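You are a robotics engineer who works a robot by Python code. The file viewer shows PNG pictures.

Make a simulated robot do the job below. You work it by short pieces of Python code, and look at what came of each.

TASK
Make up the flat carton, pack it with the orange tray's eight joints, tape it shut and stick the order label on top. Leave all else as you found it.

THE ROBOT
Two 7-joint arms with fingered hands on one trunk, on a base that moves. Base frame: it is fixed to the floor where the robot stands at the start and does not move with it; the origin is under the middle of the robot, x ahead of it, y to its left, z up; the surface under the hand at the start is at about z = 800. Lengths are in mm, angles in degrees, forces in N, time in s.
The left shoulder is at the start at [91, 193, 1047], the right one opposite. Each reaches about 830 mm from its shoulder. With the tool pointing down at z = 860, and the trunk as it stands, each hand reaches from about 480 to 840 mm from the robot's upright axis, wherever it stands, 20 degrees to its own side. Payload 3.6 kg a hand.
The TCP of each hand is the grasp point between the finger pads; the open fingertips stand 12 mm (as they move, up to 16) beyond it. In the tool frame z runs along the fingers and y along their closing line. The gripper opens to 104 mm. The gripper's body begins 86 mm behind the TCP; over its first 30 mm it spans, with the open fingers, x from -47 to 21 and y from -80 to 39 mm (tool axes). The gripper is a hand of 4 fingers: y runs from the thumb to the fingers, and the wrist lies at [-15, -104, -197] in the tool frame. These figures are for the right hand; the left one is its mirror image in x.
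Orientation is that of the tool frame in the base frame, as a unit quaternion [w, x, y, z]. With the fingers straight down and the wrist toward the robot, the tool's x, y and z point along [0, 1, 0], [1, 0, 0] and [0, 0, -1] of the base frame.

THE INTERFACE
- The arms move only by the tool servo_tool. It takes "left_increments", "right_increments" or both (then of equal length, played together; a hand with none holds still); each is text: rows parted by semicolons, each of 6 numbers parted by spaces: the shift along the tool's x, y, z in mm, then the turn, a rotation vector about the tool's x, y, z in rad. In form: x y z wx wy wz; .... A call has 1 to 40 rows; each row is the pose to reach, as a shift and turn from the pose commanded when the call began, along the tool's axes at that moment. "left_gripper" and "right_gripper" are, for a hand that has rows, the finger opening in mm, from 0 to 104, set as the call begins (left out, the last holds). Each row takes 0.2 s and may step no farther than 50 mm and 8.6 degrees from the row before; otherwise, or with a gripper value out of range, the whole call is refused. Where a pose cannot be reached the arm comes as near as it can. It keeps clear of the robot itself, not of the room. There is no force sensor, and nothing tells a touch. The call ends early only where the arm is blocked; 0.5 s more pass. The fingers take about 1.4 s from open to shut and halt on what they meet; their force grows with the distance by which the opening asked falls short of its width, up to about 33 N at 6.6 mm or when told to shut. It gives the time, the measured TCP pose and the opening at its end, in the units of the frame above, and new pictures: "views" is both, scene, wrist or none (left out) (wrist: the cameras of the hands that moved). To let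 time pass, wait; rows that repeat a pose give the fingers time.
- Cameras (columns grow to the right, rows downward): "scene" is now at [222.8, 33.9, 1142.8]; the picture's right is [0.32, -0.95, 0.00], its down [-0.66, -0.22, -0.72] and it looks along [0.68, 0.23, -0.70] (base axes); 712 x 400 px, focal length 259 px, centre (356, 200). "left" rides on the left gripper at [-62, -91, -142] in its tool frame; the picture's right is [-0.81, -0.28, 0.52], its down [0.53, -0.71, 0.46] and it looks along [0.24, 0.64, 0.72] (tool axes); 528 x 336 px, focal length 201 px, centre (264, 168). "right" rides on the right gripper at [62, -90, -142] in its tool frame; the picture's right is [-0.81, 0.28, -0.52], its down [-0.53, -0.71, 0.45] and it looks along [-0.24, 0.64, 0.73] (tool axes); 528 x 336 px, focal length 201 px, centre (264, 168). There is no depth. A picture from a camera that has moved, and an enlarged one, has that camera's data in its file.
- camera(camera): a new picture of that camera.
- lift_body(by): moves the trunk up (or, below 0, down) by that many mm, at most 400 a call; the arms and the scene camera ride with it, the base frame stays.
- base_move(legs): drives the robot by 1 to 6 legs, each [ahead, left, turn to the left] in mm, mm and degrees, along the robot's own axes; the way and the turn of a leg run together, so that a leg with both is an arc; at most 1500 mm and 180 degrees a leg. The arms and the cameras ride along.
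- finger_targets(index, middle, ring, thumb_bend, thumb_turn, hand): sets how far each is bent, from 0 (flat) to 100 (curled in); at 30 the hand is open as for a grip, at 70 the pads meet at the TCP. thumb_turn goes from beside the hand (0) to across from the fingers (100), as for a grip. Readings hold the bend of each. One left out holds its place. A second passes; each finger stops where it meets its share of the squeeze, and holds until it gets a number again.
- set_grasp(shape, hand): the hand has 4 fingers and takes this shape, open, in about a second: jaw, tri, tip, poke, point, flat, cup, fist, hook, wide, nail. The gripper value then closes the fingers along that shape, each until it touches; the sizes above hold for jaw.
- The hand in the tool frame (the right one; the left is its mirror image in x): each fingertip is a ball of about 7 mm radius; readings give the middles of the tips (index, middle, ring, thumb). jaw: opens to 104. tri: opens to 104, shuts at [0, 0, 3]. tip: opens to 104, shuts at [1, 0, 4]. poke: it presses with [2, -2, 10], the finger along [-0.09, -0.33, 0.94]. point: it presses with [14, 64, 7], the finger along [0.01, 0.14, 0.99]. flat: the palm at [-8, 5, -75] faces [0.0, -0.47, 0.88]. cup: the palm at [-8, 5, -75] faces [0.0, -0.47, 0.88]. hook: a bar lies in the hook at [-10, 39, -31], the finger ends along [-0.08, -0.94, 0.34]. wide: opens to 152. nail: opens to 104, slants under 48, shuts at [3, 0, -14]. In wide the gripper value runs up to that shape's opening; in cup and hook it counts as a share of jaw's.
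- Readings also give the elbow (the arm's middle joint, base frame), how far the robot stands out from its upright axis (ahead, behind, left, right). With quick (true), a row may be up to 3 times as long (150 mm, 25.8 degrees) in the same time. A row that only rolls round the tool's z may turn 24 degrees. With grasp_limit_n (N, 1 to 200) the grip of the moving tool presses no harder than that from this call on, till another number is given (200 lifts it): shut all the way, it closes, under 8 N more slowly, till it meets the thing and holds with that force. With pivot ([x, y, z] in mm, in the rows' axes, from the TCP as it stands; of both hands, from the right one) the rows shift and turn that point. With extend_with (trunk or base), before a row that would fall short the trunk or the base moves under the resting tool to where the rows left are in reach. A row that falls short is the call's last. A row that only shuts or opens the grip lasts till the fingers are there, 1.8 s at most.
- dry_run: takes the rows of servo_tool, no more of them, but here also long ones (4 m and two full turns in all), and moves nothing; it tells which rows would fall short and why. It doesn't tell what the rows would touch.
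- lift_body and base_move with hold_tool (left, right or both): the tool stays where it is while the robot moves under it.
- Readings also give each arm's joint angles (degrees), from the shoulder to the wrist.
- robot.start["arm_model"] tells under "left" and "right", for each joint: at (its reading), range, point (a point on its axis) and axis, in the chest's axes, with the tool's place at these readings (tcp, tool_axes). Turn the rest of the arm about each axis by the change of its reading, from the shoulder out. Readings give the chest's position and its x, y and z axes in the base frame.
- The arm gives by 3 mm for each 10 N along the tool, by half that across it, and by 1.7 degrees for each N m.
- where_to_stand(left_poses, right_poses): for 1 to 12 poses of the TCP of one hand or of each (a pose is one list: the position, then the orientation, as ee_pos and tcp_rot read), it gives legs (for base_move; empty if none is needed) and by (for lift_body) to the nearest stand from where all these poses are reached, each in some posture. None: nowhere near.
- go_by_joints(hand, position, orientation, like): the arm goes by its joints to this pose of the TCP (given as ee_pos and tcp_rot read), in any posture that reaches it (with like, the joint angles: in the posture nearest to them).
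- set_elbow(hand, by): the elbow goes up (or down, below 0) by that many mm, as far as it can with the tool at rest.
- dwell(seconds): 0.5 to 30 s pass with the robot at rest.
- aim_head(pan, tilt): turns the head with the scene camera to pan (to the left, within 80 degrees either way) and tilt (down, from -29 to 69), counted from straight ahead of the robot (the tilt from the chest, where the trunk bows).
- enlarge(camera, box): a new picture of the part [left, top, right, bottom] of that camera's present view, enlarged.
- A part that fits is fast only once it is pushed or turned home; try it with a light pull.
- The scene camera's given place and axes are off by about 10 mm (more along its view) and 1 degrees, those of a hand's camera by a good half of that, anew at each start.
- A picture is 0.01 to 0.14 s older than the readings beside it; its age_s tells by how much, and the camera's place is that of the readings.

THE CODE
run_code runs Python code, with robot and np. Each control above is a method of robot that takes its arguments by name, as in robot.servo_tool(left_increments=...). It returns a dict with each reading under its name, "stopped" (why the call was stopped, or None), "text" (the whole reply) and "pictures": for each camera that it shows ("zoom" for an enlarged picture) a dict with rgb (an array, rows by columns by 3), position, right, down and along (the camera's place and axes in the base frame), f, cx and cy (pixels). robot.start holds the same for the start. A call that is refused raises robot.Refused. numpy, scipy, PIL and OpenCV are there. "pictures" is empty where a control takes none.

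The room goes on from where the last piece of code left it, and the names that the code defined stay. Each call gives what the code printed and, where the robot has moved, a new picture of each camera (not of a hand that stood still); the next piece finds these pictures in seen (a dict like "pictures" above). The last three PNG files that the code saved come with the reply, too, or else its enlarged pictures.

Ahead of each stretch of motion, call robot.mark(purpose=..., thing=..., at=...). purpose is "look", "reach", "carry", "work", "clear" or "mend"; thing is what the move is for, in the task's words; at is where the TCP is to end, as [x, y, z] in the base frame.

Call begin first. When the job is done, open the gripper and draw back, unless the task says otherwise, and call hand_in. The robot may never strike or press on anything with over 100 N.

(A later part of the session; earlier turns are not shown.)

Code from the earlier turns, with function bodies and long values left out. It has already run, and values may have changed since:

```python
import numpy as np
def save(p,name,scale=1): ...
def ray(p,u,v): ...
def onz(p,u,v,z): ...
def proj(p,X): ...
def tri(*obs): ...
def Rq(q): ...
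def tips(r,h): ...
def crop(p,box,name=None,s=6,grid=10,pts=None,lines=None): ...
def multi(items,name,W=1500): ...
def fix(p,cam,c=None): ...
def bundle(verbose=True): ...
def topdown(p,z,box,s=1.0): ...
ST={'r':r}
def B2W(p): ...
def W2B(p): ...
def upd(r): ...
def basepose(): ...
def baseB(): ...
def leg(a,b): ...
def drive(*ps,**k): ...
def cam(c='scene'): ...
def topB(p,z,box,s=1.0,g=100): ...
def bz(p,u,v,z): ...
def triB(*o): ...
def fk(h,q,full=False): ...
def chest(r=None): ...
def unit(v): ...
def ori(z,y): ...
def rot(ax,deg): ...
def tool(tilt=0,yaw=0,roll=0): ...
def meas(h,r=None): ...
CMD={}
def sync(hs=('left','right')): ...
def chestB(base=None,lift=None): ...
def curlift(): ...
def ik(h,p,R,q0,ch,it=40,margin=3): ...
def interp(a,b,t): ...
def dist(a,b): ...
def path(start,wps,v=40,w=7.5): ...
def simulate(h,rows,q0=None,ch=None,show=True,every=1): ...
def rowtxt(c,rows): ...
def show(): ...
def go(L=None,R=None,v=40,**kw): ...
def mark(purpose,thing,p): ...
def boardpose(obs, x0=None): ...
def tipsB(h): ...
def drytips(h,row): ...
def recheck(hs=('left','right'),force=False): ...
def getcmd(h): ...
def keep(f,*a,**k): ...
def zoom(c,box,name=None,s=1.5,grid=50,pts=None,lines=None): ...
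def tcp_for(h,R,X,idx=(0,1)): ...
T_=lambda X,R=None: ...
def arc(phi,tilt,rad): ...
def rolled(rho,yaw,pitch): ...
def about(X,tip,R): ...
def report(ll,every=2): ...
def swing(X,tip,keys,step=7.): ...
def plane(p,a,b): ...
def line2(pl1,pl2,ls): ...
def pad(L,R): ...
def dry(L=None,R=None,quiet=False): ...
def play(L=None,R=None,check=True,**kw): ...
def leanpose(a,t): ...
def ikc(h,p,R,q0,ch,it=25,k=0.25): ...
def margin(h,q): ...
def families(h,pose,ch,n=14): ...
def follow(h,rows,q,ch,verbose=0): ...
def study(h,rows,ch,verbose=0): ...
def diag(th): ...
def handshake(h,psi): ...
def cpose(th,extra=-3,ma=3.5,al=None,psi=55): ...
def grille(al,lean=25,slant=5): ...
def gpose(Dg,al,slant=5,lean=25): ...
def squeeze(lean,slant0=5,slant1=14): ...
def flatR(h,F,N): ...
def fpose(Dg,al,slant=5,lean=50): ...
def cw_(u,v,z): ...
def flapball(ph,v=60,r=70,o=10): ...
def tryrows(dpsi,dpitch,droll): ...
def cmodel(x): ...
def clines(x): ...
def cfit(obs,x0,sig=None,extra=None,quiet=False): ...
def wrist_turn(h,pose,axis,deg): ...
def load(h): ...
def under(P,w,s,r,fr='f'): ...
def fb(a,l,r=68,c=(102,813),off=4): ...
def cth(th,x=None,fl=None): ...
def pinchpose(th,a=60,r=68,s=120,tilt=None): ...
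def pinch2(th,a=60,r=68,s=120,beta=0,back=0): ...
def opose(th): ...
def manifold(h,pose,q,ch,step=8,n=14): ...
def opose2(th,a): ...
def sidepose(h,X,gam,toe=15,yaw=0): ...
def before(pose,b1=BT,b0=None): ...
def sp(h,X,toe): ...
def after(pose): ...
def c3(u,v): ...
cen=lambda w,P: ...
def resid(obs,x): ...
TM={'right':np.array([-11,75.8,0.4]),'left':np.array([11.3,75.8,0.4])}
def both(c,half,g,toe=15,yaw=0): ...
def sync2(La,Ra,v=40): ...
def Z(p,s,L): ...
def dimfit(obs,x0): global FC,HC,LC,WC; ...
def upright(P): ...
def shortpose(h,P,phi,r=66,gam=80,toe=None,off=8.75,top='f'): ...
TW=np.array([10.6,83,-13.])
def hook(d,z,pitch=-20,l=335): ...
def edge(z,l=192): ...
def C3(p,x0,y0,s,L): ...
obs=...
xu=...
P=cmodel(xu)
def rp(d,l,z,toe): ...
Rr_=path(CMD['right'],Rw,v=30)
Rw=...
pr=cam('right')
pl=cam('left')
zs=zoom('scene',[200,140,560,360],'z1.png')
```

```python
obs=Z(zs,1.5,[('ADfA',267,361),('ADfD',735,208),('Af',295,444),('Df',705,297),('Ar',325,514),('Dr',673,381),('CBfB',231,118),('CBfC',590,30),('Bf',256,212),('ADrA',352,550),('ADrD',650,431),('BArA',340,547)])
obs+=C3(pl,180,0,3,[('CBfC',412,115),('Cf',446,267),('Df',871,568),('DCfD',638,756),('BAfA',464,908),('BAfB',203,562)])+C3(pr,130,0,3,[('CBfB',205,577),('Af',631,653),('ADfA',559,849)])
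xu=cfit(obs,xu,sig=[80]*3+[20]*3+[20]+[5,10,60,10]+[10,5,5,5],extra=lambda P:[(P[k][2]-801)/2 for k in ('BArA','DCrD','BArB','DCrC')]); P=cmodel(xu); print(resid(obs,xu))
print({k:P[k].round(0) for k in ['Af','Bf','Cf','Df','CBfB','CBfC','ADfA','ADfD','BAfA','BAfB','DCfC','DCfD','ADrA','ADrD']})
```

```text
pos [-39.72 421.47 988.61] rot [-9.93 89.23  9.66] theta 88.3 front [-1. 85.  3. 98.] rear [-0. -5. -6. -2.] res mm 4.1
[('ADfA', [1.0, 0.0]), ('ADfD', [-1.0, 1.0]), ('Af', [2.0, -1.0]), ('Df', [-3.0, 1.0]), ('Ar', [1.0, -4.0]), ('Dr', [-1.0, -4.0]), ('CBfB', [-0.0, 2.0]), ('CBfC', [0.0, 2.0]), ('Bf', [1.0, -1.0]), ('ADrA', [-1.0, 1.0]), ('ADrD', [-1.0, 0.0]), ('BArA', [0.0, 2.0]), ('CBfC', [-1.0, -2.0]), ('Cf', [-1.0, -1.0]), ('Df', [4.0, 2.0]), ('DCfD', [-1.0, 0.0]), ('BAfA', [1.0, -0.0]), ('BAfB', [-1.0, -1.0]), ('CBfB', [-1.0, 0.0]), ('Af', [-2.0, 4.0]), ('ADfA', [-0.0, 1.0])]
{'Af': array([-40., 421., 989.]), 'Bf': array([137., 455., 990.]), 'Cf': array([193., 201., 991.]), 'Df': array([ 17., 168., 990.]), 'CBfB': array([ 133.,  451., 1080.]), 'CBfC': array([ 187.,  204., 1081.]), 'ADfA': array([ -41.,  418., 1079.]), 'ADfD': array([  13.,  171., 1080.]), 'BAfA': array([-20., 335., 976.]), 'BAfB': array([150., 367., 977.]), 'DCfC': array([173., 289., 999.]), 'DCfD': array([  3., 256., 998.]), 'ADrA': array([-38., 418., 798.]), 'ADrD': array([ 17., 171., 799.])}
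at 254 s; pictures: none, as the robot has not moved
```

```python
TM['left']=TW.copy()
cw=np.array([*(sum(P[k] for k in ('Af','Bf','Cf','Df'))/4)[:2],962.]); yw=11.8; print(cw)
def both(c,half,g,toe=15,yaw=0):
    u=rot([0,0,1],yaw)@np.array([0,1,0.]); c=np.array(c,float)
    return sidepose('left',c+half*u,g,toe,yaw),sidepose('right',c-half*u,g,toe,yaw)
pre=both(cw+[0,0,60],165,82,18,yw); tch=both(cw,152,82,18,yw); sq=both(cw,127,82,18,yw)
hi=both(cw+[15,0,140],150,82,18,yw)[0]
Lw=[hook(198,1052,-18,l=342)+(14,),hook(222,1058,-18,l=346)+(14,),hook(226,1105,-16,l=352)+(25,),hi,pre[0],tch[0]+(25,)]
Rw=[rp(92,380,1020,42)+(14,),rp(95,365,1040,40)+(14,),rp(102,290,1045,34),rp(108,190,1040,22),pre[1],tch[1]+(25,)]
Lr=path(CMD['left'],Lw,v=35); Rr_=path(CMD['right'],Rw,v=22)
print(len(Lr),len(Rr_)); o=simulate('left',Lr,every=4)
print([((p+R@TW).round(0).tolist(),(p+R@[-6.4,-83.6,-13]).round(0).tolist()) for p,R in Lr][5::2])
print(dry(Lr,Rr_))
```

```text
[ 76.81 311.37 962.  ]
27 17
0 [ 102.  330. 1066.] err 0 0 q [ 104.   19.  -74.  101.   67. -101.   75.] elb [ -11.  617. 1214.] wr [  64.  346. 1286.]
4 [ 141.  340. 1093.] err 0 0 q [ 107.   18.  -73.   92.   68. -100.   68.] elb [  -9.  612. 1233.] wr [  99.  356. 1313.]
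8 [ 127.  361. 1129.] err 0 0 q [ 106.   24.  -64.   95.   76. -102.   84.] elb [ -20.  647. 1229.] wr [ 101.  412. 1345.]
12 [ 107.  384. 1147.] err 0 0 q [  99.   34.  -54.  103.   86. -100.  108.] elb [ -46.  698. 1202.] wr [  89.  485. 1345.]
16 [  87.  408. 1164.] err 0 0 q [ 90.  45. -45. 114.  93. -92. 134.] elb [ -89.  750. 1178.] wr [  52.  551. 1333.]
20 [  66.  431. 1182.] err 0 0 q [ 79.  58. -36. 126.  98. -78. 161.] elb [-149.  798. 1167.] wr [  -3.  597. 1316.]
24 [  49.  442. 1082.] err 0 0 q [ 61.  65. -38. 131.  90. -63. 153.] elb [-204.  819. 1145.] wr [ -20.  607. 1216.]
26 [  51.  433. 1042.] err 0 0 q [ 56.  64. -41. 130.  84. -60. 151.] elb [-206.  814. 1128.] wr [ -18.  598. 1176.]
[([226.0, 352.0, 1105.0], [66.0, 338.0, 1151.0]), ([211.0, 378.0, 1104.0], [61.0, 340.0, 1168.0]), ([193.0, 401.0, 1102.0], [59.0, 345.0, 1186.0]), ([171.0, 421.0, 1100.0], [59.0, 353.0, 1203.0]), ([148.0, 437.0, 1097.0], [60.0, 364.0, 1220.0]), ([123.0, 448.0, 1096.0], [61.0, 379.0, 1236.0]), ([97.0, 455.0, 1097.0], [62.0, 397.0, 1250.0]), ([73.0, 458.0, 1100.0], [62.0, 417.0, 1262.0]), ([55.0, 463.0, 1075.0], [55.0, 433.0, 1240.0]), ([43.0, 473.0, 1022.0], [43.0, 443.0, 1187.0]), ([45.0, 464.0, 982.0], [45.0, 435.0, 1147.0])]
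every row is in reach
True
at 254 s; pictures: scene
```

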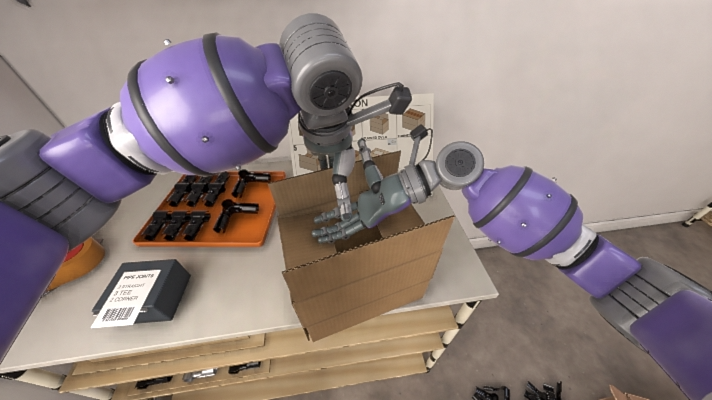

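```python
mark('mend','carton: set it back from the bench edge',tch[1][0])
play(L=Lr,R=Rr_)
show(); print(tipsB('left')[:3],tipsB('right')[:3])
zs=zoom('scene',[200,130,560,360],'z1.png',lines=clines(xu))
```

```text
left [  49.69  431.76 1043.2 ] off [-1.09 -1.51  1.07] 0.3 deg w 151.0 q [ 58.  64. -43. 130.  84. -58. 152.] elb [-203.  815. 1133.]
right [ 107.35  176.82 1037.5 ] off [1.61 1.5  0.  ] 0.4 deg w 154.3 q [ 65.  55. -37.  92. -74.  86. -79.] elb [-162.  -90. 1121.]
base [-363.49  349.54    0.05] lift 194.0 t 259.7
[[ 59.96 461.98 966.28]
 [ 44.02 457.76 962.78]
 [ 28.29 457.94 960.61]] [[129.16 163.52 967.59]
 [ 97.93 165.32 965.8 ]
 [ 89.64 152.53 958.44]]
at 260 s; pictures: scene, right, left, z1.png
```

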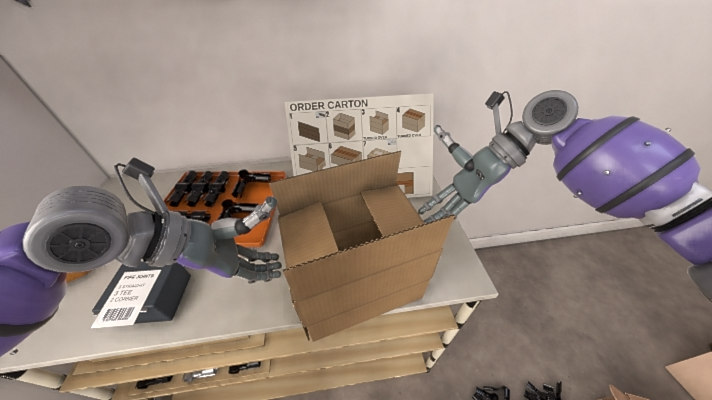

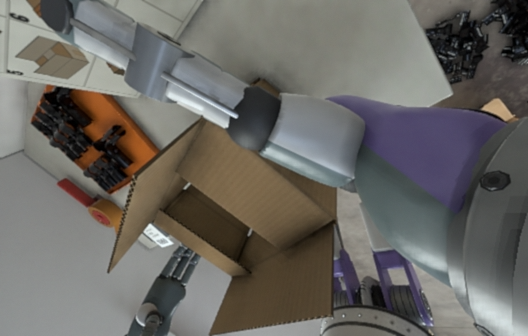

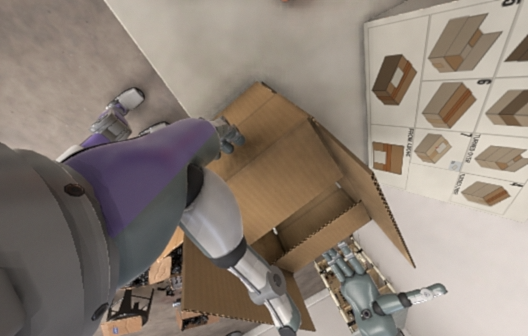

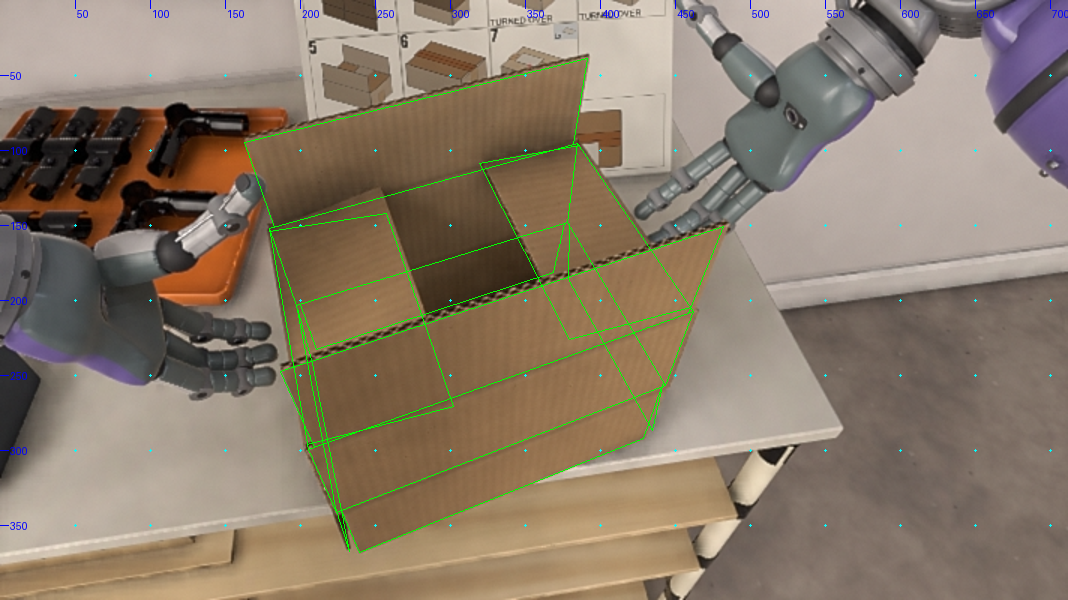

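```python
cT=np.array([135,320,962.])
seq=[both(cw,143,82,18,yw),both(cw,134,82,18,yw),both(cw,125,82,18,yw),both(cw+[0,0,9],124,82,18,yw),both(cw+[3,0,22],124,82,18,yw)]
for f in (0.2,0.45,0.7,0.9,1): seq.append(both(cw+(cT-cw)*f+[0,0,22],124,82,18,yw*(1-f)))
seq+=[both(cT+[0,0,12],124,82,18,0),both(cT+[0,0,3],124,82,18,0),both(cT+[0,0,0],126,82,18,0),both(cT,135,82,18,0),both(cT,144,82,18,0),both(cT+[0,0,4],156,82,18,0)]
play(L=[s[0] for s in seq],R=[s[1] for s in seq])
show(); zs=zoom('scene',[200,120,520,320],'z1.png')
```

```text
left [ 134.15  450.15 1047.1 ] off [-0.3   1.52  0.97] 0.2 deg w 149.5 q [ 69.  51. -44. 101.  97. -73. 123.] elb [-142.  772. 1118.]
right [ 135.1   177.67 1039.1 ] off [-0.39  0.76 -2.4 ] 0.3 deg w 154.3 q [ 64.  56. -37.  95. -78.  78. -68.] elb [-167.  -90. 1120.]
base [-363.58  349.5     0.05] lift 194.0 t 263.4
at 263 s; pictures: scene, right, left, z1.png
```

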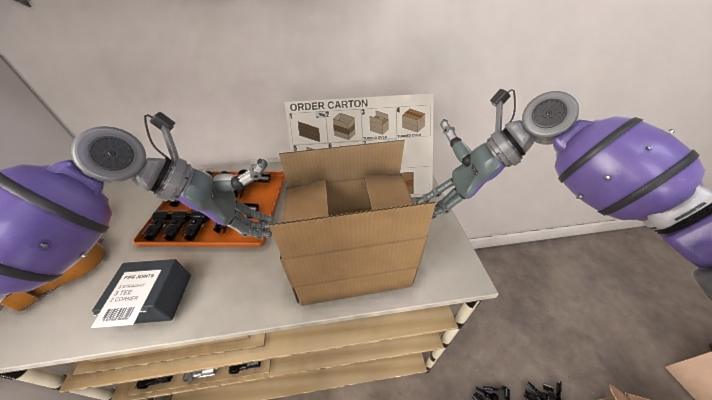

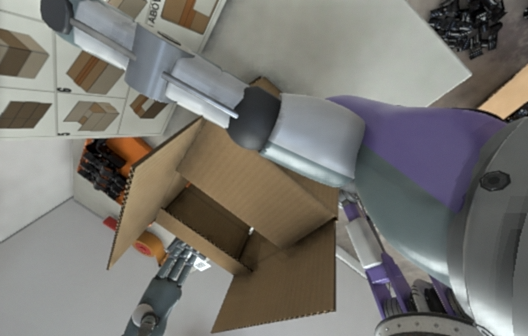

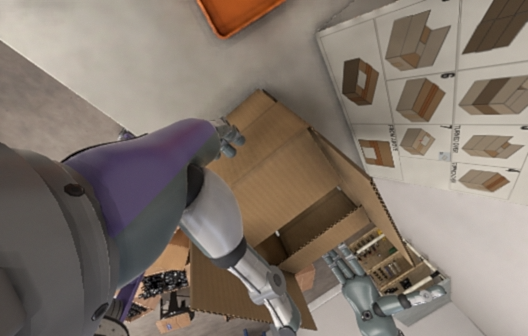

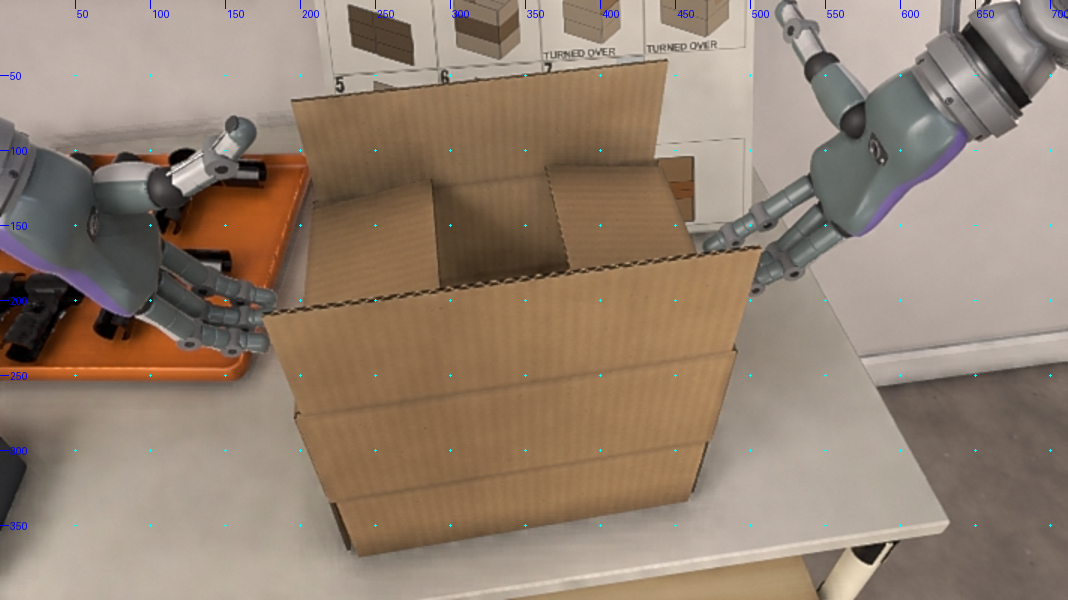

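```python
pr=fix(seen['right'],'right'); pl=fix(seen['left'],'left')
obs=Z(zs,1.5,[('ADfA',263,314),('ADfD',760,247),('Af',295,418),('Df',736,349),('Ar',331,503),('Dr',709,442),('CBfB',291,100),('CBfC',667,60),('Bf',313,204),('ADrA',359,556),('ADrD',688,500),('BArA',349,549),('DCrD',695,491),('BAfB',431,179),('DCfC',545,165),('Cf',657,165)])
obs+=Z(pr,1,[('CBfC',131,167),('CBfB',108,268),('ADfA',212,332),('ADfD',335,311),('Df',336,218),('Cf',202,119)])+Z(pl,1,[('CBfC',415,268),('ADfD',315,331),('Bf',311,119),('BAfB',339,182)])
x1=xu.copy(); x1[:6]=[45,445,991,0,90,0]; x1[10]=80
xu=cfit(obs,x1,sig=[80]*3+[20]*3+[20]+[5,10,20,10]+[10,5,5,5],extra=lambda P:[(P[k][2]-801)/2 for k in ('BArA','DCrD','BArB','DCrC')]); P=cmodel(xu); print(resid(obs,xu))
print({k:P[k].round(0) for k in ['Af','Bf','Cf','Df']})
lf=np.array(ST['r']['left_fingertips']); rf=np.array(ST['r']['right_fingertips']); print(lf,rf)
UP=np.array([0,0,1.])
def flapball(P,w,s,phi,r,off=8.75,top='f'):
    "ball centre on the outer face of flap w, s mm along its hinge from corner w[0]"
    a,b=P[w[0]+top],P[w[1]+top]; t=unit(b-a); c=sum(P[k+top] for k in 'ABCD')/4; n=np.cross(t,UP); n*=np.sign(n@(c-a)); f=np.radians(phi)
    return a+s*t+r*(np.sin(f)*n+np.cos(f)*UP)+off*(-np.cos(f)*n+np.sin(f)*UP)
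def fpose_(h,tip,X,gam,toe,yaw=0): return about(X,tip,sidepose(h,[0,0,0],gam,toe,yaw)[1])
EL=flapball(P,'BA',90,90,6)
Lw=[fpose_('left',lf[1],EL+[0,26,18],88,15),fpose_('left',lf[1],EL+[0,0,12],88,15)+(15,),fpose_('left',lf[1],EL+[0,0,-2],88,15)+(7,),fpose_('left',lf[1],EL+[0,-1,-17],88,15)+(5,)]
def nearp(phi,off=8.75,r=74): return fpose_('right',rf[0],flapball(P,'AD',100,phi,r,off),np.interp(phi,[0,30,76],[45,58,86]),np.interp(phi,[0,76],[38,25]))
Rw=[fpose_('right',rf[0],[70,135,1010],70,25),fpose_('right',rf[0],[12,160,1045],55,34),fpose_('right',rf[0],[10,260,1060],47,38),nearp(0,26)]
Lr=path(CMD['left'],Lw,v=30); Rr_=path(CMD['right'],Rw,v=35)
fold=[nearp(0,14)]+[nearp(f) for f in (3,12,22,33,45,57,68,76)]
o=simulate('right',Rr_+fold,every=3); print(len(Lr),len(Rr_),dry(Lr,Rr_+fold))
```

```text
pos [ 41.12 443.82 988.72] rot [-1.15 89.6   0.64] theta 88.5 front [-2. 81.  1. 80.] rear [-1. -3. -6. -3.] res mm 7.2
[('ADfA', [1.0, 3.0]), ('ADfD', [-1.0, 3.0]), ('Af', [2.0, -1.0]), ('Df', [-2.0, 1.0]), ('Ar', [1.0, -3.0]), ('Dr', [-0.0, -3.0]), ('CBfB', [-0.0, 3.0]), ('CBfC', [-1.0, 2.0]), ('Bf', [1.0, 1.0]), ('ADrA', [2.0, -0.0]), ('ADrD', [-0.0, 0.0]), ('BArA', [0.0, 2.0]), ('DCrD', [1.0, 2.0]), ('BAfB', [1.0, 1.0]), ('DCfC', [-2.0, -0.0]), ('Cf', [-0.0, -1.0]), ('CBfC', [-0.0, 2.0]), ('CBfB', [-5.0, 4.0]), ('ADfA', [-4.0, 1.0]), ('ADfD', [-1.0, 1.0]), ('Df', [-1.0, 3.0]), ('Cf', [2.0, -4.0]), ('CBfC', [-0.0, -2.0]), ('ADfD', [0.0, -1.0]), ('Bf', [-3.0, 7.0]), ('BAfB', [4.0, -2.0])]
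{'Af': array([ 41., 444., 989.]), 'Bf': array([221., 443., 990.]), 'Cf': array([226., 183., 991.]), 'Df': array([ 46., 184., 990.])}
[[ -5.4  82.  -13.5]
 [ 11.1  80.  -10.6]
 [ 28.2  83.9 -17.4]
 [ -0.6 -83.4 -13.7]] [[  6.7  73.2  -4.1]
 [-23.   76.4  -0.6]
 [-32.7  70.8  -3.8]
 [108.  -35.7 -83.3]]
0 [ 111.  168. 1050.] err 0 0 q [ 58.  62. -33. 101. -74.  74. -70.] elb [-196. -110. 1129.] wr [  72.  -12. 1177.]
3 [  39.  143. 1076.] err 0 0 q [ 29.  86. -18. 116. -50.  52. -92.] elb [-281. -154. 1218.] wr [ -15.  -48. 1179.]
6 [ -35.  157. 1101.] err 0 0 q [  43.  107.  -51.  129.   -6.   36. -148.] elb [-323. -148. 1312.] wr [ -96.  -50. 1161.]
9 [ -45.  251. 1109.] err 0 0 q [  36.   94.  -40.  140.  -23.   18. -137.] elb [-292. -155. 1249.] wr [-103.   39. 1149.]
12 [ -39.  335. 1110.] err 11 2 q [ 46.  69. -44. 141. -93.  24. -72.] elb [-238. -126. 1131.] wr [ -81.  117. 1141.]
15 [  -2.  338. 1115.] err 0 0 q [  52.   64.  -43.  139. -100.   34.  -56.] elb [-215. -114. 1119.] wr [ -63.  128. 1165.]
18 [  55.  346. 1113.] err 0 0 q [ 65.  53. -45. 127. -92.  53. -45.] elb [-157.  -81. 1111.] wr [   3.  145. 1196.]
21 [ 101.  353. 1088.] err 0 0 q [ 74.  44. -50. 110. -84.  67. -39.] elb [-108.  -42. 1114.] wr [  78.  162. 1202.]
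right hand would fall short: row 13 (row 13: joint 4 at its end (1 is at the shoulder); short by 10.0 mm and 0.0 degrees; another posture of the arm reaches the last pose; with extend_with the robot looks for a place from which the rows are in reach)
10 13 False
at 263 s; pictures: scene
```

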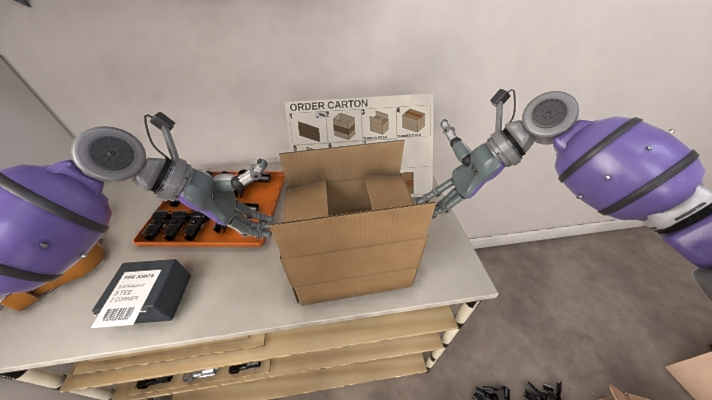

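```python
P['Af'][2]=P['Bf'][2]=P['Cf'][2]=P['Df'][2]=990.5
EL=flapball(P,'BA',180-121,90,5); ER=flapball(P,'DC',122,90,7); print(EL,ER)
def lp(X,pitch=-26,yaw=12): return about(X,lf[1],tool(pitch,yaw))
cur=CMD['left']; X0=cur[0]+cur[1]@lf[1]
Lw=[about(X0+[3,8,50],lf[1],cur[1]),about(EL+[-8,10,55],lf[1],interp(cur,lp(EL),0.45)[1]),lp(EL+[-6,0,45]),lp(EL+[0,0,12])+(15,),lp(EL+[0,0,-1])+(7,),lp(EL+[0,0,-8])+(4,)]
Rw=[fpose_('right',rf[1],ER+[-8,-28,20],82,15),fpose_('right',rf[1],ER+[0,0,12],82,15)+(15,),fpose_('right',rf[1],ER+[0,0,-2],82,15)+(7,),fpose_('right',rf[1],ER+[0,1,-14],82,15)+(5,)]
Lr=path(cur,Lw,v=30); Rr_=path(CMD['right'],Rw,v=20)
o=simulate('left',Lr,every=3)
print([((p+R@lf[1]).round(0).tolist(),(p+R@lf[3]).round(0).tolist()) for p,R in Lr][::2])
print(len(Lr),len(Rr_),dry(Lr,Rr_))
```

```text
[162.09 438.16 999.25] [168.33 190.21 999.25]
0 [ 136.  453. 1071.] err 0 0 q [ 72.  51. -43. 101.  99. -76. 125.] elb [-136.  773. 1127.] wr [ 102.  629. 1205.]
3 [ 131.  440. 1102.] err 0 0 q [ 82.  47. -46.  99.  97. -86. 120.] elb [-104.  755. 1148.] wr [ 116.  601. 1256.]
6 [ 122.  414. 1111.] err 0 0 q [ 91.  39. -51.  97.  92. -96. 111.] elb [ -67.  722. 1171.] wr [ 126.  544. 1293.]
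9 [ 109.  407. 1101.] err 0 0 q [  96.   35.  -57.   97.   87. -102.   99.] elb [ -48.  700. 1188.] wr [ 119.  496. 1307.]
12 [  94.  410. 1082.] err 0 0 q [  99.   32.  -63.  102.   80. -106.   88.] elb [ -39.  686. 1198.] wr [  96.  452. 1302.]
15 [  86.  411. 1059.] err 0 0 q [  99.   31.  -69.  106.   73. -106.   81.] elb [ -35.  679. 1198.] wr [  75.  424. 1282.]
18 [  90.  411. 1030.] err 0 0 q [  97.   31.  -70.  105.   70. -103.   81.] elb [ -38.  680. 1184.] wr [  79.  424. 1253.]
21 [  90.  411. 1017.] err 0 0 q [  95.   31.  -71.  105.   69. -102.   80.] elb [ -40.  681. 1177.] wr [  79.  424. 1240.]
[([136.0, 477.0, 993.0], [125.0, 451.0, 1155.0]), ([139.0, 477.0, 1023.0], [120.0, 443.0, 1182.0]), ([145.0, 468.0, 1034.0], [105.0, 418.0, 1185.0]), ([151.0, 456.0, 1047.0], [90.0, 396.0, 1187.0]), ([155.0, 449.0, 1052.0], [72.0, 385.0, 1178.0]), ([157.0, 449.0, 1049.0], [53.0, 386.0, 1159.0]), ([158.0, 445.0, 1047.0], [34.0, 390.0, 1139.0]), ([156.0, 438.0, 1044.0], [16.0, 396.0, 1119.0]), ([160.0, 438.0, 1022.0], [20.0, 396.0, 1097.0]), ([162.0, 438.0, 1005.0], [22.0, 396.0, 1079.0]), ([162.0, 438.0, 995.0], [22.0, 396.0, 1069.0])]
every row is in reach
22 12 True
at 263 s; pictures: scene
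```

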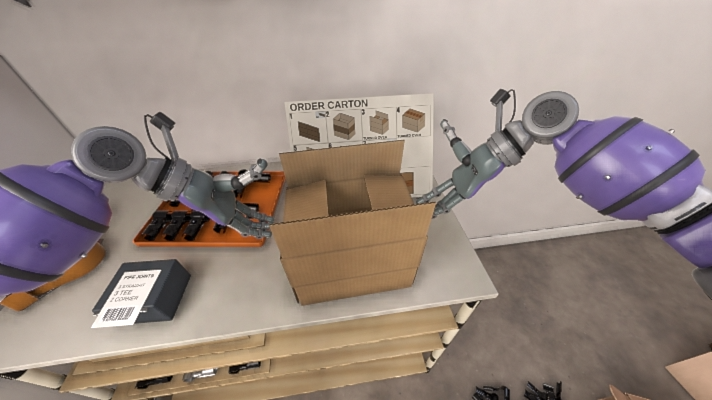

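```python
EL=flapball(P,'BA',180-115,90,5)
Lw=[about(X0+[3,8,50],lf[1],cur[1]),about(EL+[-8,10,55],lf[1],interp(cur,lp(EL),0.45)[1]),lp(EL+[-6,0,45]),lp(EL+[-2,0,12])+(15,),lp(EL+[0,0,-1])+(7,),lp(EL+[0,0,-8])+(4,)]
mark('reach','bottom long flaps: hold both end walls',Lw[-1][0])
play(L=path(cur,Lw,v=30),R=Rr_)
show(); print(load('left'),load('right'),tipsB('left'),tipsB('right')[:3])
zs=zoom('scene',[200,120,520,320],'z1.png',lines=clines(xu))
```

```text
left [  82.06  409.72 1023.4 ] off [-1.14 -1.2   5.93] 0.2 deg w 151.0 q [101.  33. -78. 106.  73. -98.  83.] elb [ -41.  684. 1205.]
right [ 179.78  211.82 1068.  ] off [-0.99  2.7   6.  ] 0.3 deg w 154.0 q [ 76.  46. -41.  87. -84.  83. -63.] elb [-112.  -56. 1127.]
base [-363.49  349.54    0.06] lift 194.0 t 268.3
[-0.08 -0.07  0.04] [ 0.04 -0.13  0.12] [[ 161.11  421.08  999.77]
 [ 157.21  437.01  998.52]
 [ 157.41  454.65 1002.38]
 [  15.58  396.09 1073.21]] [[196.54 191.36 999.3 ]
 [171.35 196.88 994.55]
 [161.98 191.61 995.87]]
at 268 s; pictures: scene, right, left, z1.png
```

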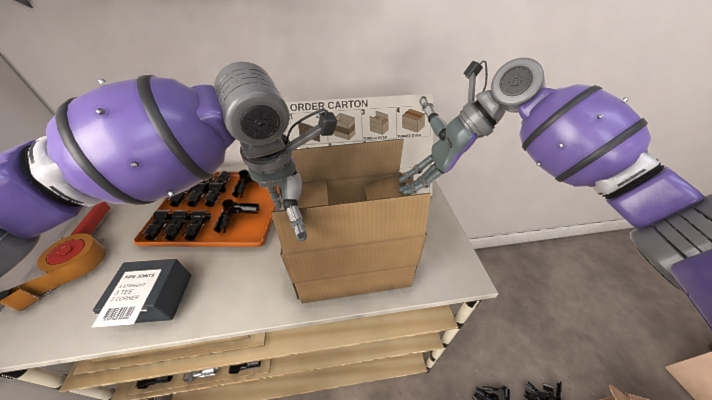

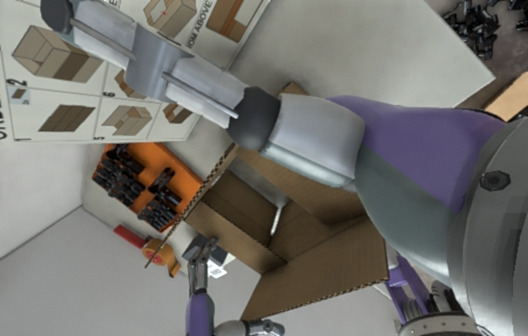

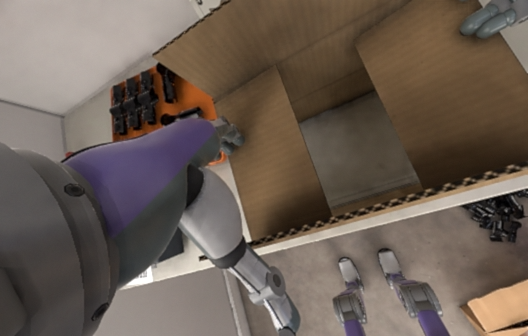

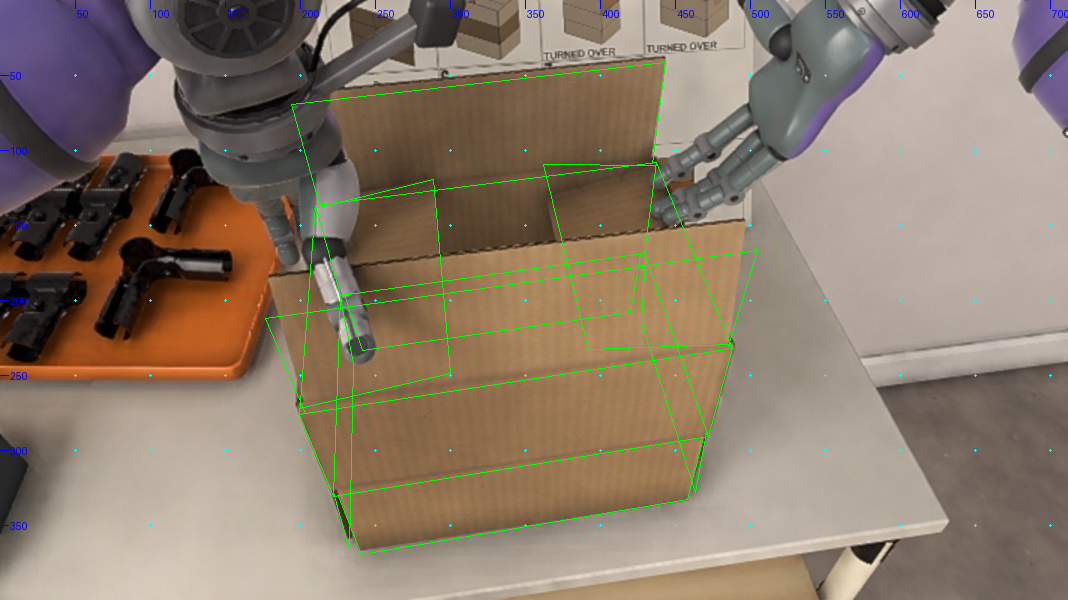

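```python
mark('work','bottom long flaps: fold the near one',lp(EL,-10)[0])
play(L=[lp(EL+[0,0,-13])],check=False)
upd(robot.finger_targets(thumb_bend=85,hand='left'))
show(); print(ST['r']['left_fingertips'],ST['r']['left_bend'],load('left'),tipsB('left'))
```

```text
left [  84.4  411.2 1021.7] off [ 0.88 -0.22  9.91] 0.8 deg w 142.4 q [101.  33. -78. 107.  73. -98.  83.] elb [ -40.  688. 1202.]
right [ 180.41  210.35 1068.8 ] off [-0.36  1.23  6.8 ] 0.7 deg w 154.0 q [ 75.  46. -41.  87. -84.  83. -64.] elb [-112.  -56. 1127.]
base [-363.49  349.54    0.06] lift 194.0 t 269.9
[[-5.4, 82.0, -13.5], [11.6, 80.9, -11.9], [28.2, 83.9, -17.4], [14.3, -73.3, -6.9]] [14.0, 17.0, 13.0, 11.0, 100.0] [-0.07 -0.45  0.18] [[ 163.65  422.84  998.92]
 [ 158.39  439.09  997.86]
 [ 159.8   456.4  1001.48]
 [  19.44  411.85 1059.17]]
at 270 s; pictures: scene, left
```

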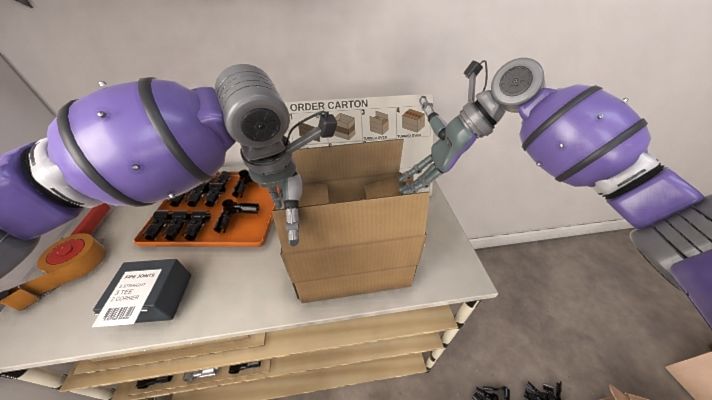

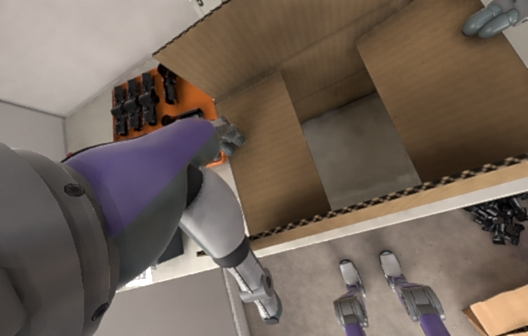

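```python
r=upd(robot.dwell(seconds=0.5)); show(); print(ST['r']['left_fingertips'],ST['r']['left_bend'],load('left'))
zr=zoom('right',[150,200,370,336],'z1.png',s=2); zl=zoom('left',[180,160,440,336],'z2.png',s=2); zs=zoom('scene',[240,140,400,260],'z3.png')
```

```text
left [  84.4  411.2 1021.7] off [ 0.88 -0.22  9.91] 0.8 deg w 142.3 q [101.  33. -78. 107.  73. -98.  83.] elb [ -40.  688. 1202.]
right [ 180.38  210.44 1068.9 ] off [-0.39  1.32  6.9 ] 0.7 deg w 154.0 q [ 75.  46. -41.  87. -84.  83. -64.] elb [-112.  -56. 1127.]
base [-363.49  349.54    0.05] lift 194.0 t 270.4
[[-5.4, 82.0, -13.5], [11.6, 80.9, -11.9], [28.2, 83.9, -17.4], [14.3, -73.3, -6.9]] [14.0, 17.0, 13.0, 11.0, 100.0] [-0.07 -0.45  0.18]
at 270 s; pictures: scene, z1.png, z2.png, z3.png
```

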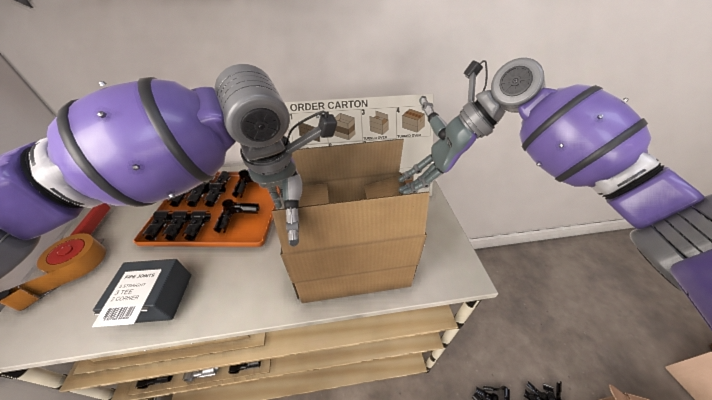

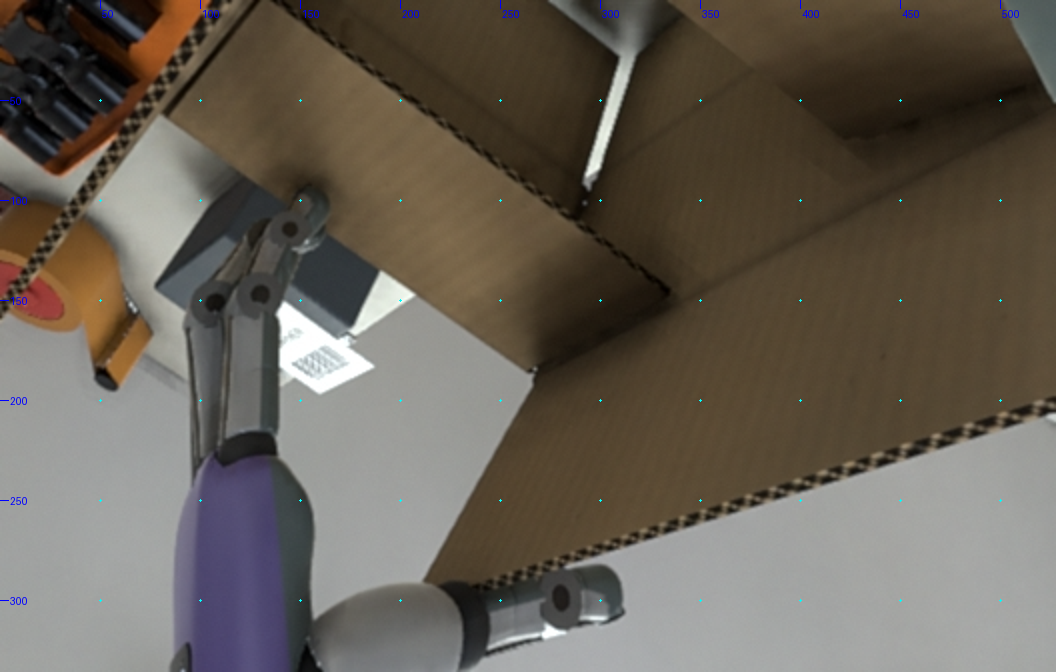

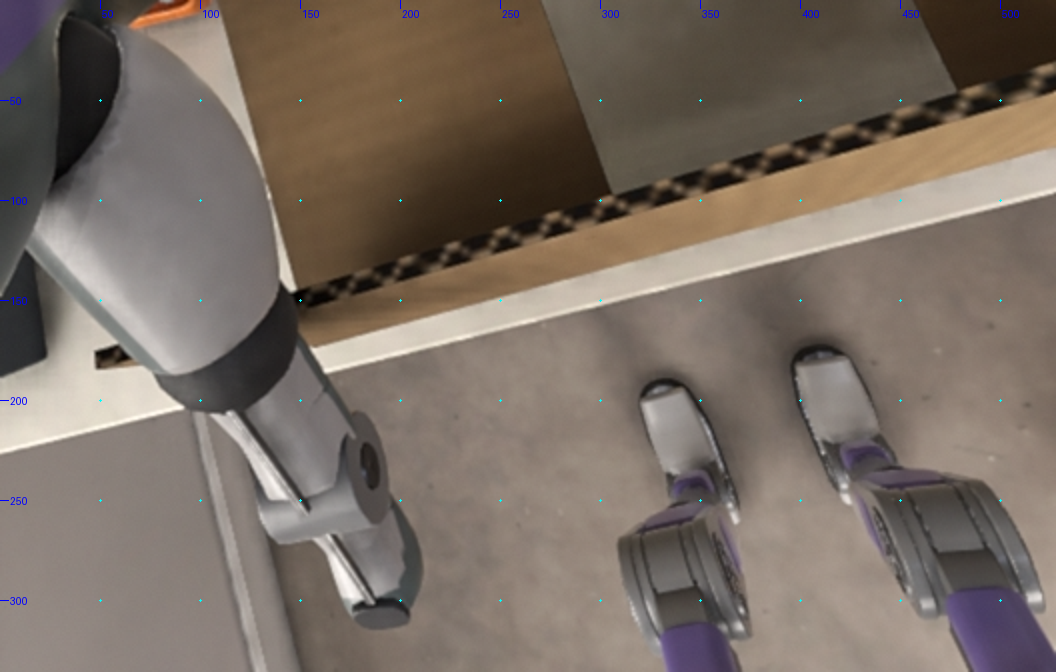

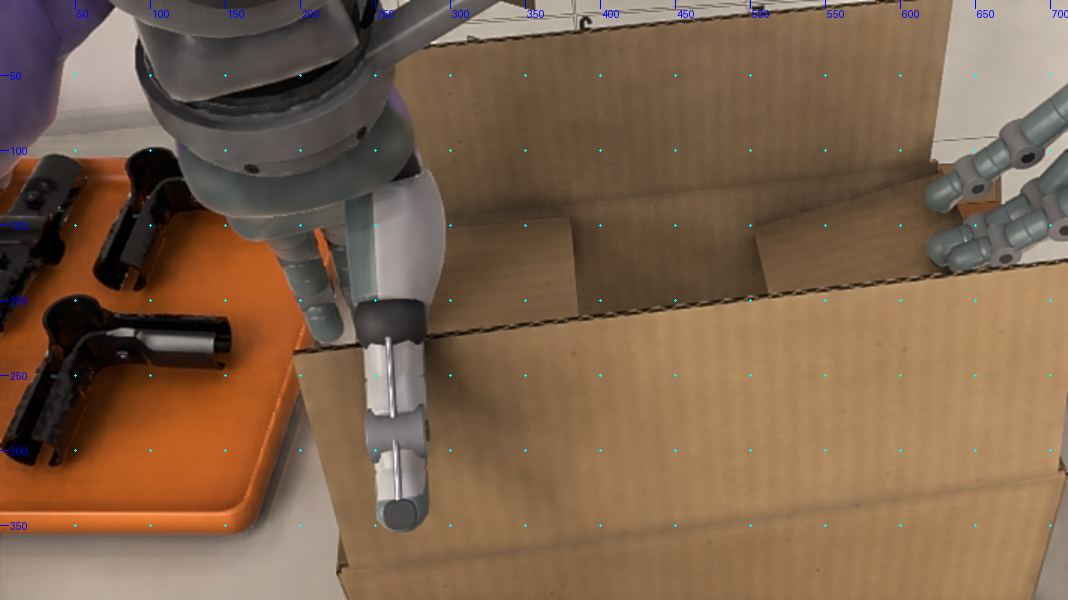

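```python
ps=cam('scene'); pr=cam('right'); pl=cam('left')
obs=Z(zs,1.5,[('ADfA',295,353),('Af',338,570),('Df',1061,461),('CBfC',950,-2),('BAfB',571,218),('DCfC',755,228),('Cf',933,163)])+Z(zr,2,[('Af',535,372),('BAfA',670,293),('Bf',165,115)])+Z(zl,2,[('ADfA',96,360)])+Z(ps,1,[('ADrA',302,302),('ADrD',411,286),('ADfD',430,191)])
x1=xu.copy(); x1[7]=18; x1[8]=105; x1[10]=92
xu=cfit(obs,x1,sig=[20]*3+[5]*3+[5]+[20,20,5,20]+[10,5,5,5],extra=lambda P:[(P[k][2]-801)/2 for k in ('BArA','DCrD','BArB','DCrC')]); P=cmodel(xu); print(resid(obs,xu))
print({k:P[k].round(0) for k in ['Af','Bf','Cf','Df','ADfA']})
```

```text
pos [ 48.48 443.08 990.38] rot [-0.85 90.07  0.45] theta 88.9 front [ 12. 106.   1.  92.] rear [-2. -3. -6. -6.] res mm 4.0
[('ADfA', [1.0, 2.0]), ('Af', [3.0, -0.0]), ('Df', [0.0, 2.0]), ('CBfC', [-0.0, -0.0]), ('BAfB', [1.0, 1.0]), ('DCfC', [-1.0, 0.0]), ('Cf', [1.0, 0.0]), ('Af', [-2.0, 4.0]), ('BAfA', [0.0, 1.0]), ('Bf', [-4.0, 0.0]), ('ADfA', [-0.0, -0.0]), ('ADrA', [1.0, 2.0]), ('ADrD', [0.0, -2.0]), ('ADfD', [-2.0, 1.0])]
{'Af': array([ 48., 443., 990.]), 'Bf': array([228., 442., 990.]), 'Cf': array([232., 182., 991.]), 'Df': array([ 52., 183., 992.]), 'ADfA': array([  67.,  440., 1079.])}
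at 270 s; pictures: none, as the robot has not moved
```

```python
pL,RL=CMD['left']; E0=np.array([67,414,1079.])
def mv(dd,dz,yaw,pitch=0):
    T=rot([0,0,1],yaw)@rot([-np.sin(np.radians(12)),np.cos(np.radians(12)),0],-pitch)
    return E0+[dd,0,dz]+T@(pL-E0),T@RL
rows=[mv(1,2,-5,1),mv(5,2,-11,2),mv(11,1,-17,2),mv(18,-1,-21,2),mv(25,-4,-22,3),mv(30,-7,-22,4)]
print([(p+R@lf[1]).round(0).tolist() for p,R in rows])
play(L=rows)
show(); print(ST['r']['left_fingertips'],ST['r']['left_bend'],load('left'),tipsB('left'))
zs=zoom('scene',[200,120,520,320],'z1.png',lines=clines(xu))
```

```text
[[160.0, 431.0, 990.0], [167.0, 421.0, 992.0], [173.0, 411.0, 991.0], [180.0, 404.0, 989.0], [188.0, 402.0, 987.0], [195.0, 402.0, 986.0]]
left [ 115.37  404.28 1010.6 ] off [-0.55 -0.33  4.55] 0.5 deg w 138.4 q [101.  31. -79. 101.  70. -90.  58.] elb [ -33.  676. 1198.]
right [ 180.15  212.27 1067.9 ] off [-0.62  3.15  5.9 ] 0.5 deg w 154.0 q [ 76.  46. -41.  87. -84.  83. -63.] elb [-112.  -56. 1127.]
base [-363.49  349.54    0.05] lift 194.0 t 272.0
[[-5.4, 82.0, -13.5], [10.8, 84.3, -13.2], [28.2, 83.9, -17.4], [15.7, -68.9, -4.9]] [14.0, 16.0, 13.0, 21.0, 100.0] [ 0.16 -0.16 -0.14] [[ 194.3   384.65  992.67]
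 [ 199.17  400.23  991.63]
 [ 203.42  417.12  995.78]
 [  56.96  430.61 1040.81]]
at 272 s; pictures: scene, left, z1.png
```

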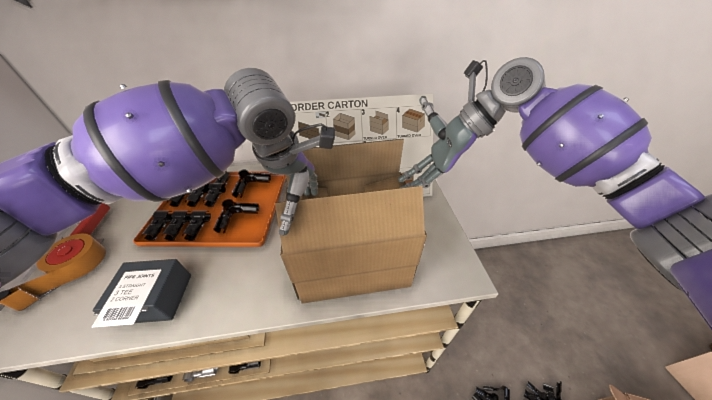

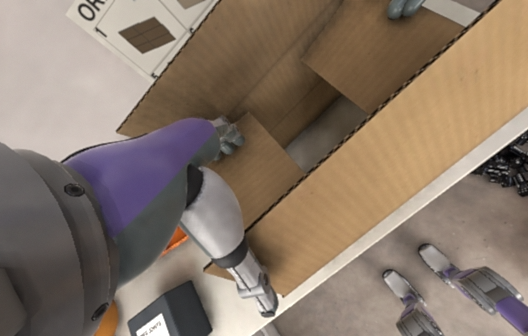

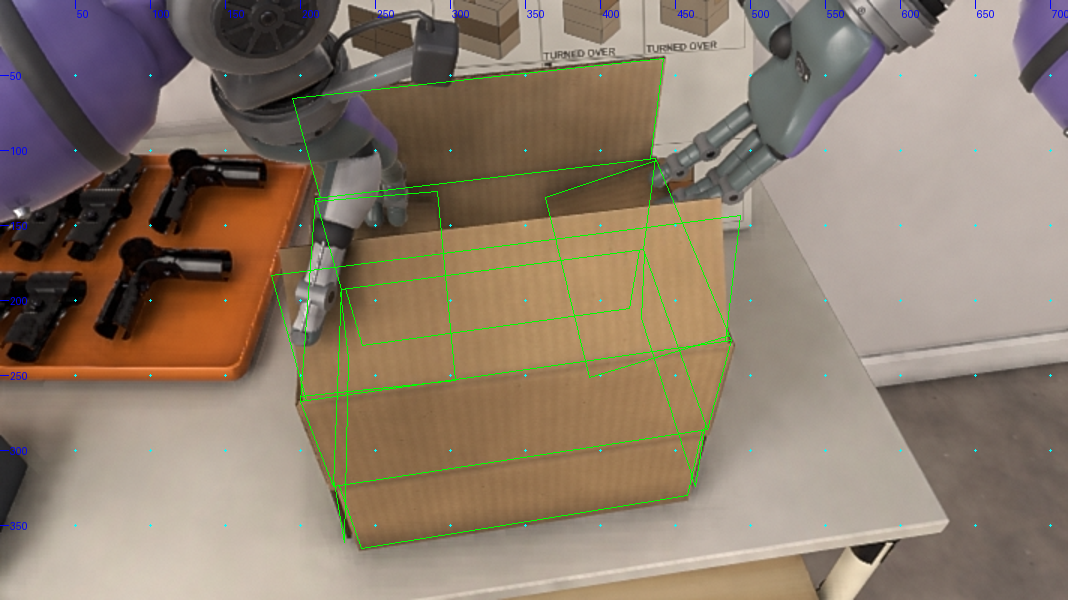

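```python
rf=np.array(ST['r']['right_fingertips']); print(rf)
for k in ('Af','Bf','Cf','Df'): P[k][2]=990.5
def nearp(phi,off=8.75,r=74,s=178): return fpose_('right',rf[0],flapball(P,'AD',s,phi,r,off),np.interp(phi,[33,60,90],[60,76,85]),np.interp(phi,[33,90],[28,20]))
cur=CMD['right']; X0=cur[0]+cur[1]@rf[0]
Rw=[about(X0+[0,-2,28],rf[0],cur[1])+(14,),fpose_('right',rf[0],[150,155,1050],75,20),fpose_('right',rf[0],[75,160,1068],63,26),nearp(33,32),nearp(33,14)+(10,)]
Rr_=path(cur,Rw,v=30)+[nearp(f) for f in (38,48,60,72,82)]+[nearp(88,9),nearp(90,4)]
print([(p+R@rf[0]).round(0).tolist() for p,R in Rr_]); print(dry(None,Rr_))
upd(robot.finger_targets(thumb_bend=21,hand='left')) if False else None
play(R=Rr_)
show(); print(ST['r']['left_fingertips'],ST['r']['left_bend'],load('left'),load('right'),tipsB('left'),tipsB('right')[:3])
zs=zoom('scene',[200,120,520,320],'z1.png',lines=clines(xu))
```

```text
[[  6.7  73.2  -4.1]
 [-20.5  74.2   1.7]
 [-29.5  73.6  -4.6]
 [108.  -35.7 -83.3]]
[[197.0, 188.0, 1003.0], [197.0, 187.0, 1012.0], [197.0, 187.0, 1021.0], [181.0, 176.0, 1031.0], [166.0, 166.0, 1040.0], [150.0, 155.0, 1050.0], [125.0, 157.0, 1056.0], [100.0, 158.0, 1062.0], [75.0, 160.0, 1068.0], [72.0, 186.0, 1068.0], [70.0, 213.0, 1069.0], [67.0, 239.0, 1069.0], [65.0, 265.0, 1070.0], [72.0, 265.0, 1065.0], [80.0, 266.0, 1060.0], [90.0, 266.0, 1054.0], [100.0, 266.0, 1047.0], [111.0, 266.0, 1035.0], [119.0, 266.0, 1022.0], [123.0, 266.0, 1009.0], [125.0, 266.0, 1002.0], [125.0, 266.0, 995.0]]
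every row is in reach
True
left [ 116.53  403.42 1005.5 ] off [ 0.61 -1.19 -0.55] 0.3 deg w 112.8 q [100.  31. -79. 101.  69. -89.  58.] elb [ -36.  679. 1197.]
right [ 113.4   278.69 1067.8 ] off [ 1.29 -1.86  2.27] 0.9 deg w 154.2 q [ 69.  49. -42. 106. -83.  75. -48.] elb [-136.  -67. 1111.]
base [-363.49  349.54    0.05] lift 194.0 t 276.9
[[-5.4, 82.0, -13.5], [13.5, 84.6, -13.3], [28.2, 83.9, -17.4], [43.4, -35.5, -7.8]] [14.0, 15.0, 13.0, 7.0, 100.0] [-0.04 -0.09 -0.13] [-0.27 -0.38 -0.25] [[ 195.42  383.7   987.53]
 [ 201.08  401.88  986.37]
 [ 204.55  416.19  990.43]
 [  94.67  451.48 1025.92]] [[125.83 265.51 999.17]
 [ 96.74 271.64 996.1 ]
 [ 86.93 260.6  989.81]]
at 277 s; pictures: scene, right, left, z1.png
```

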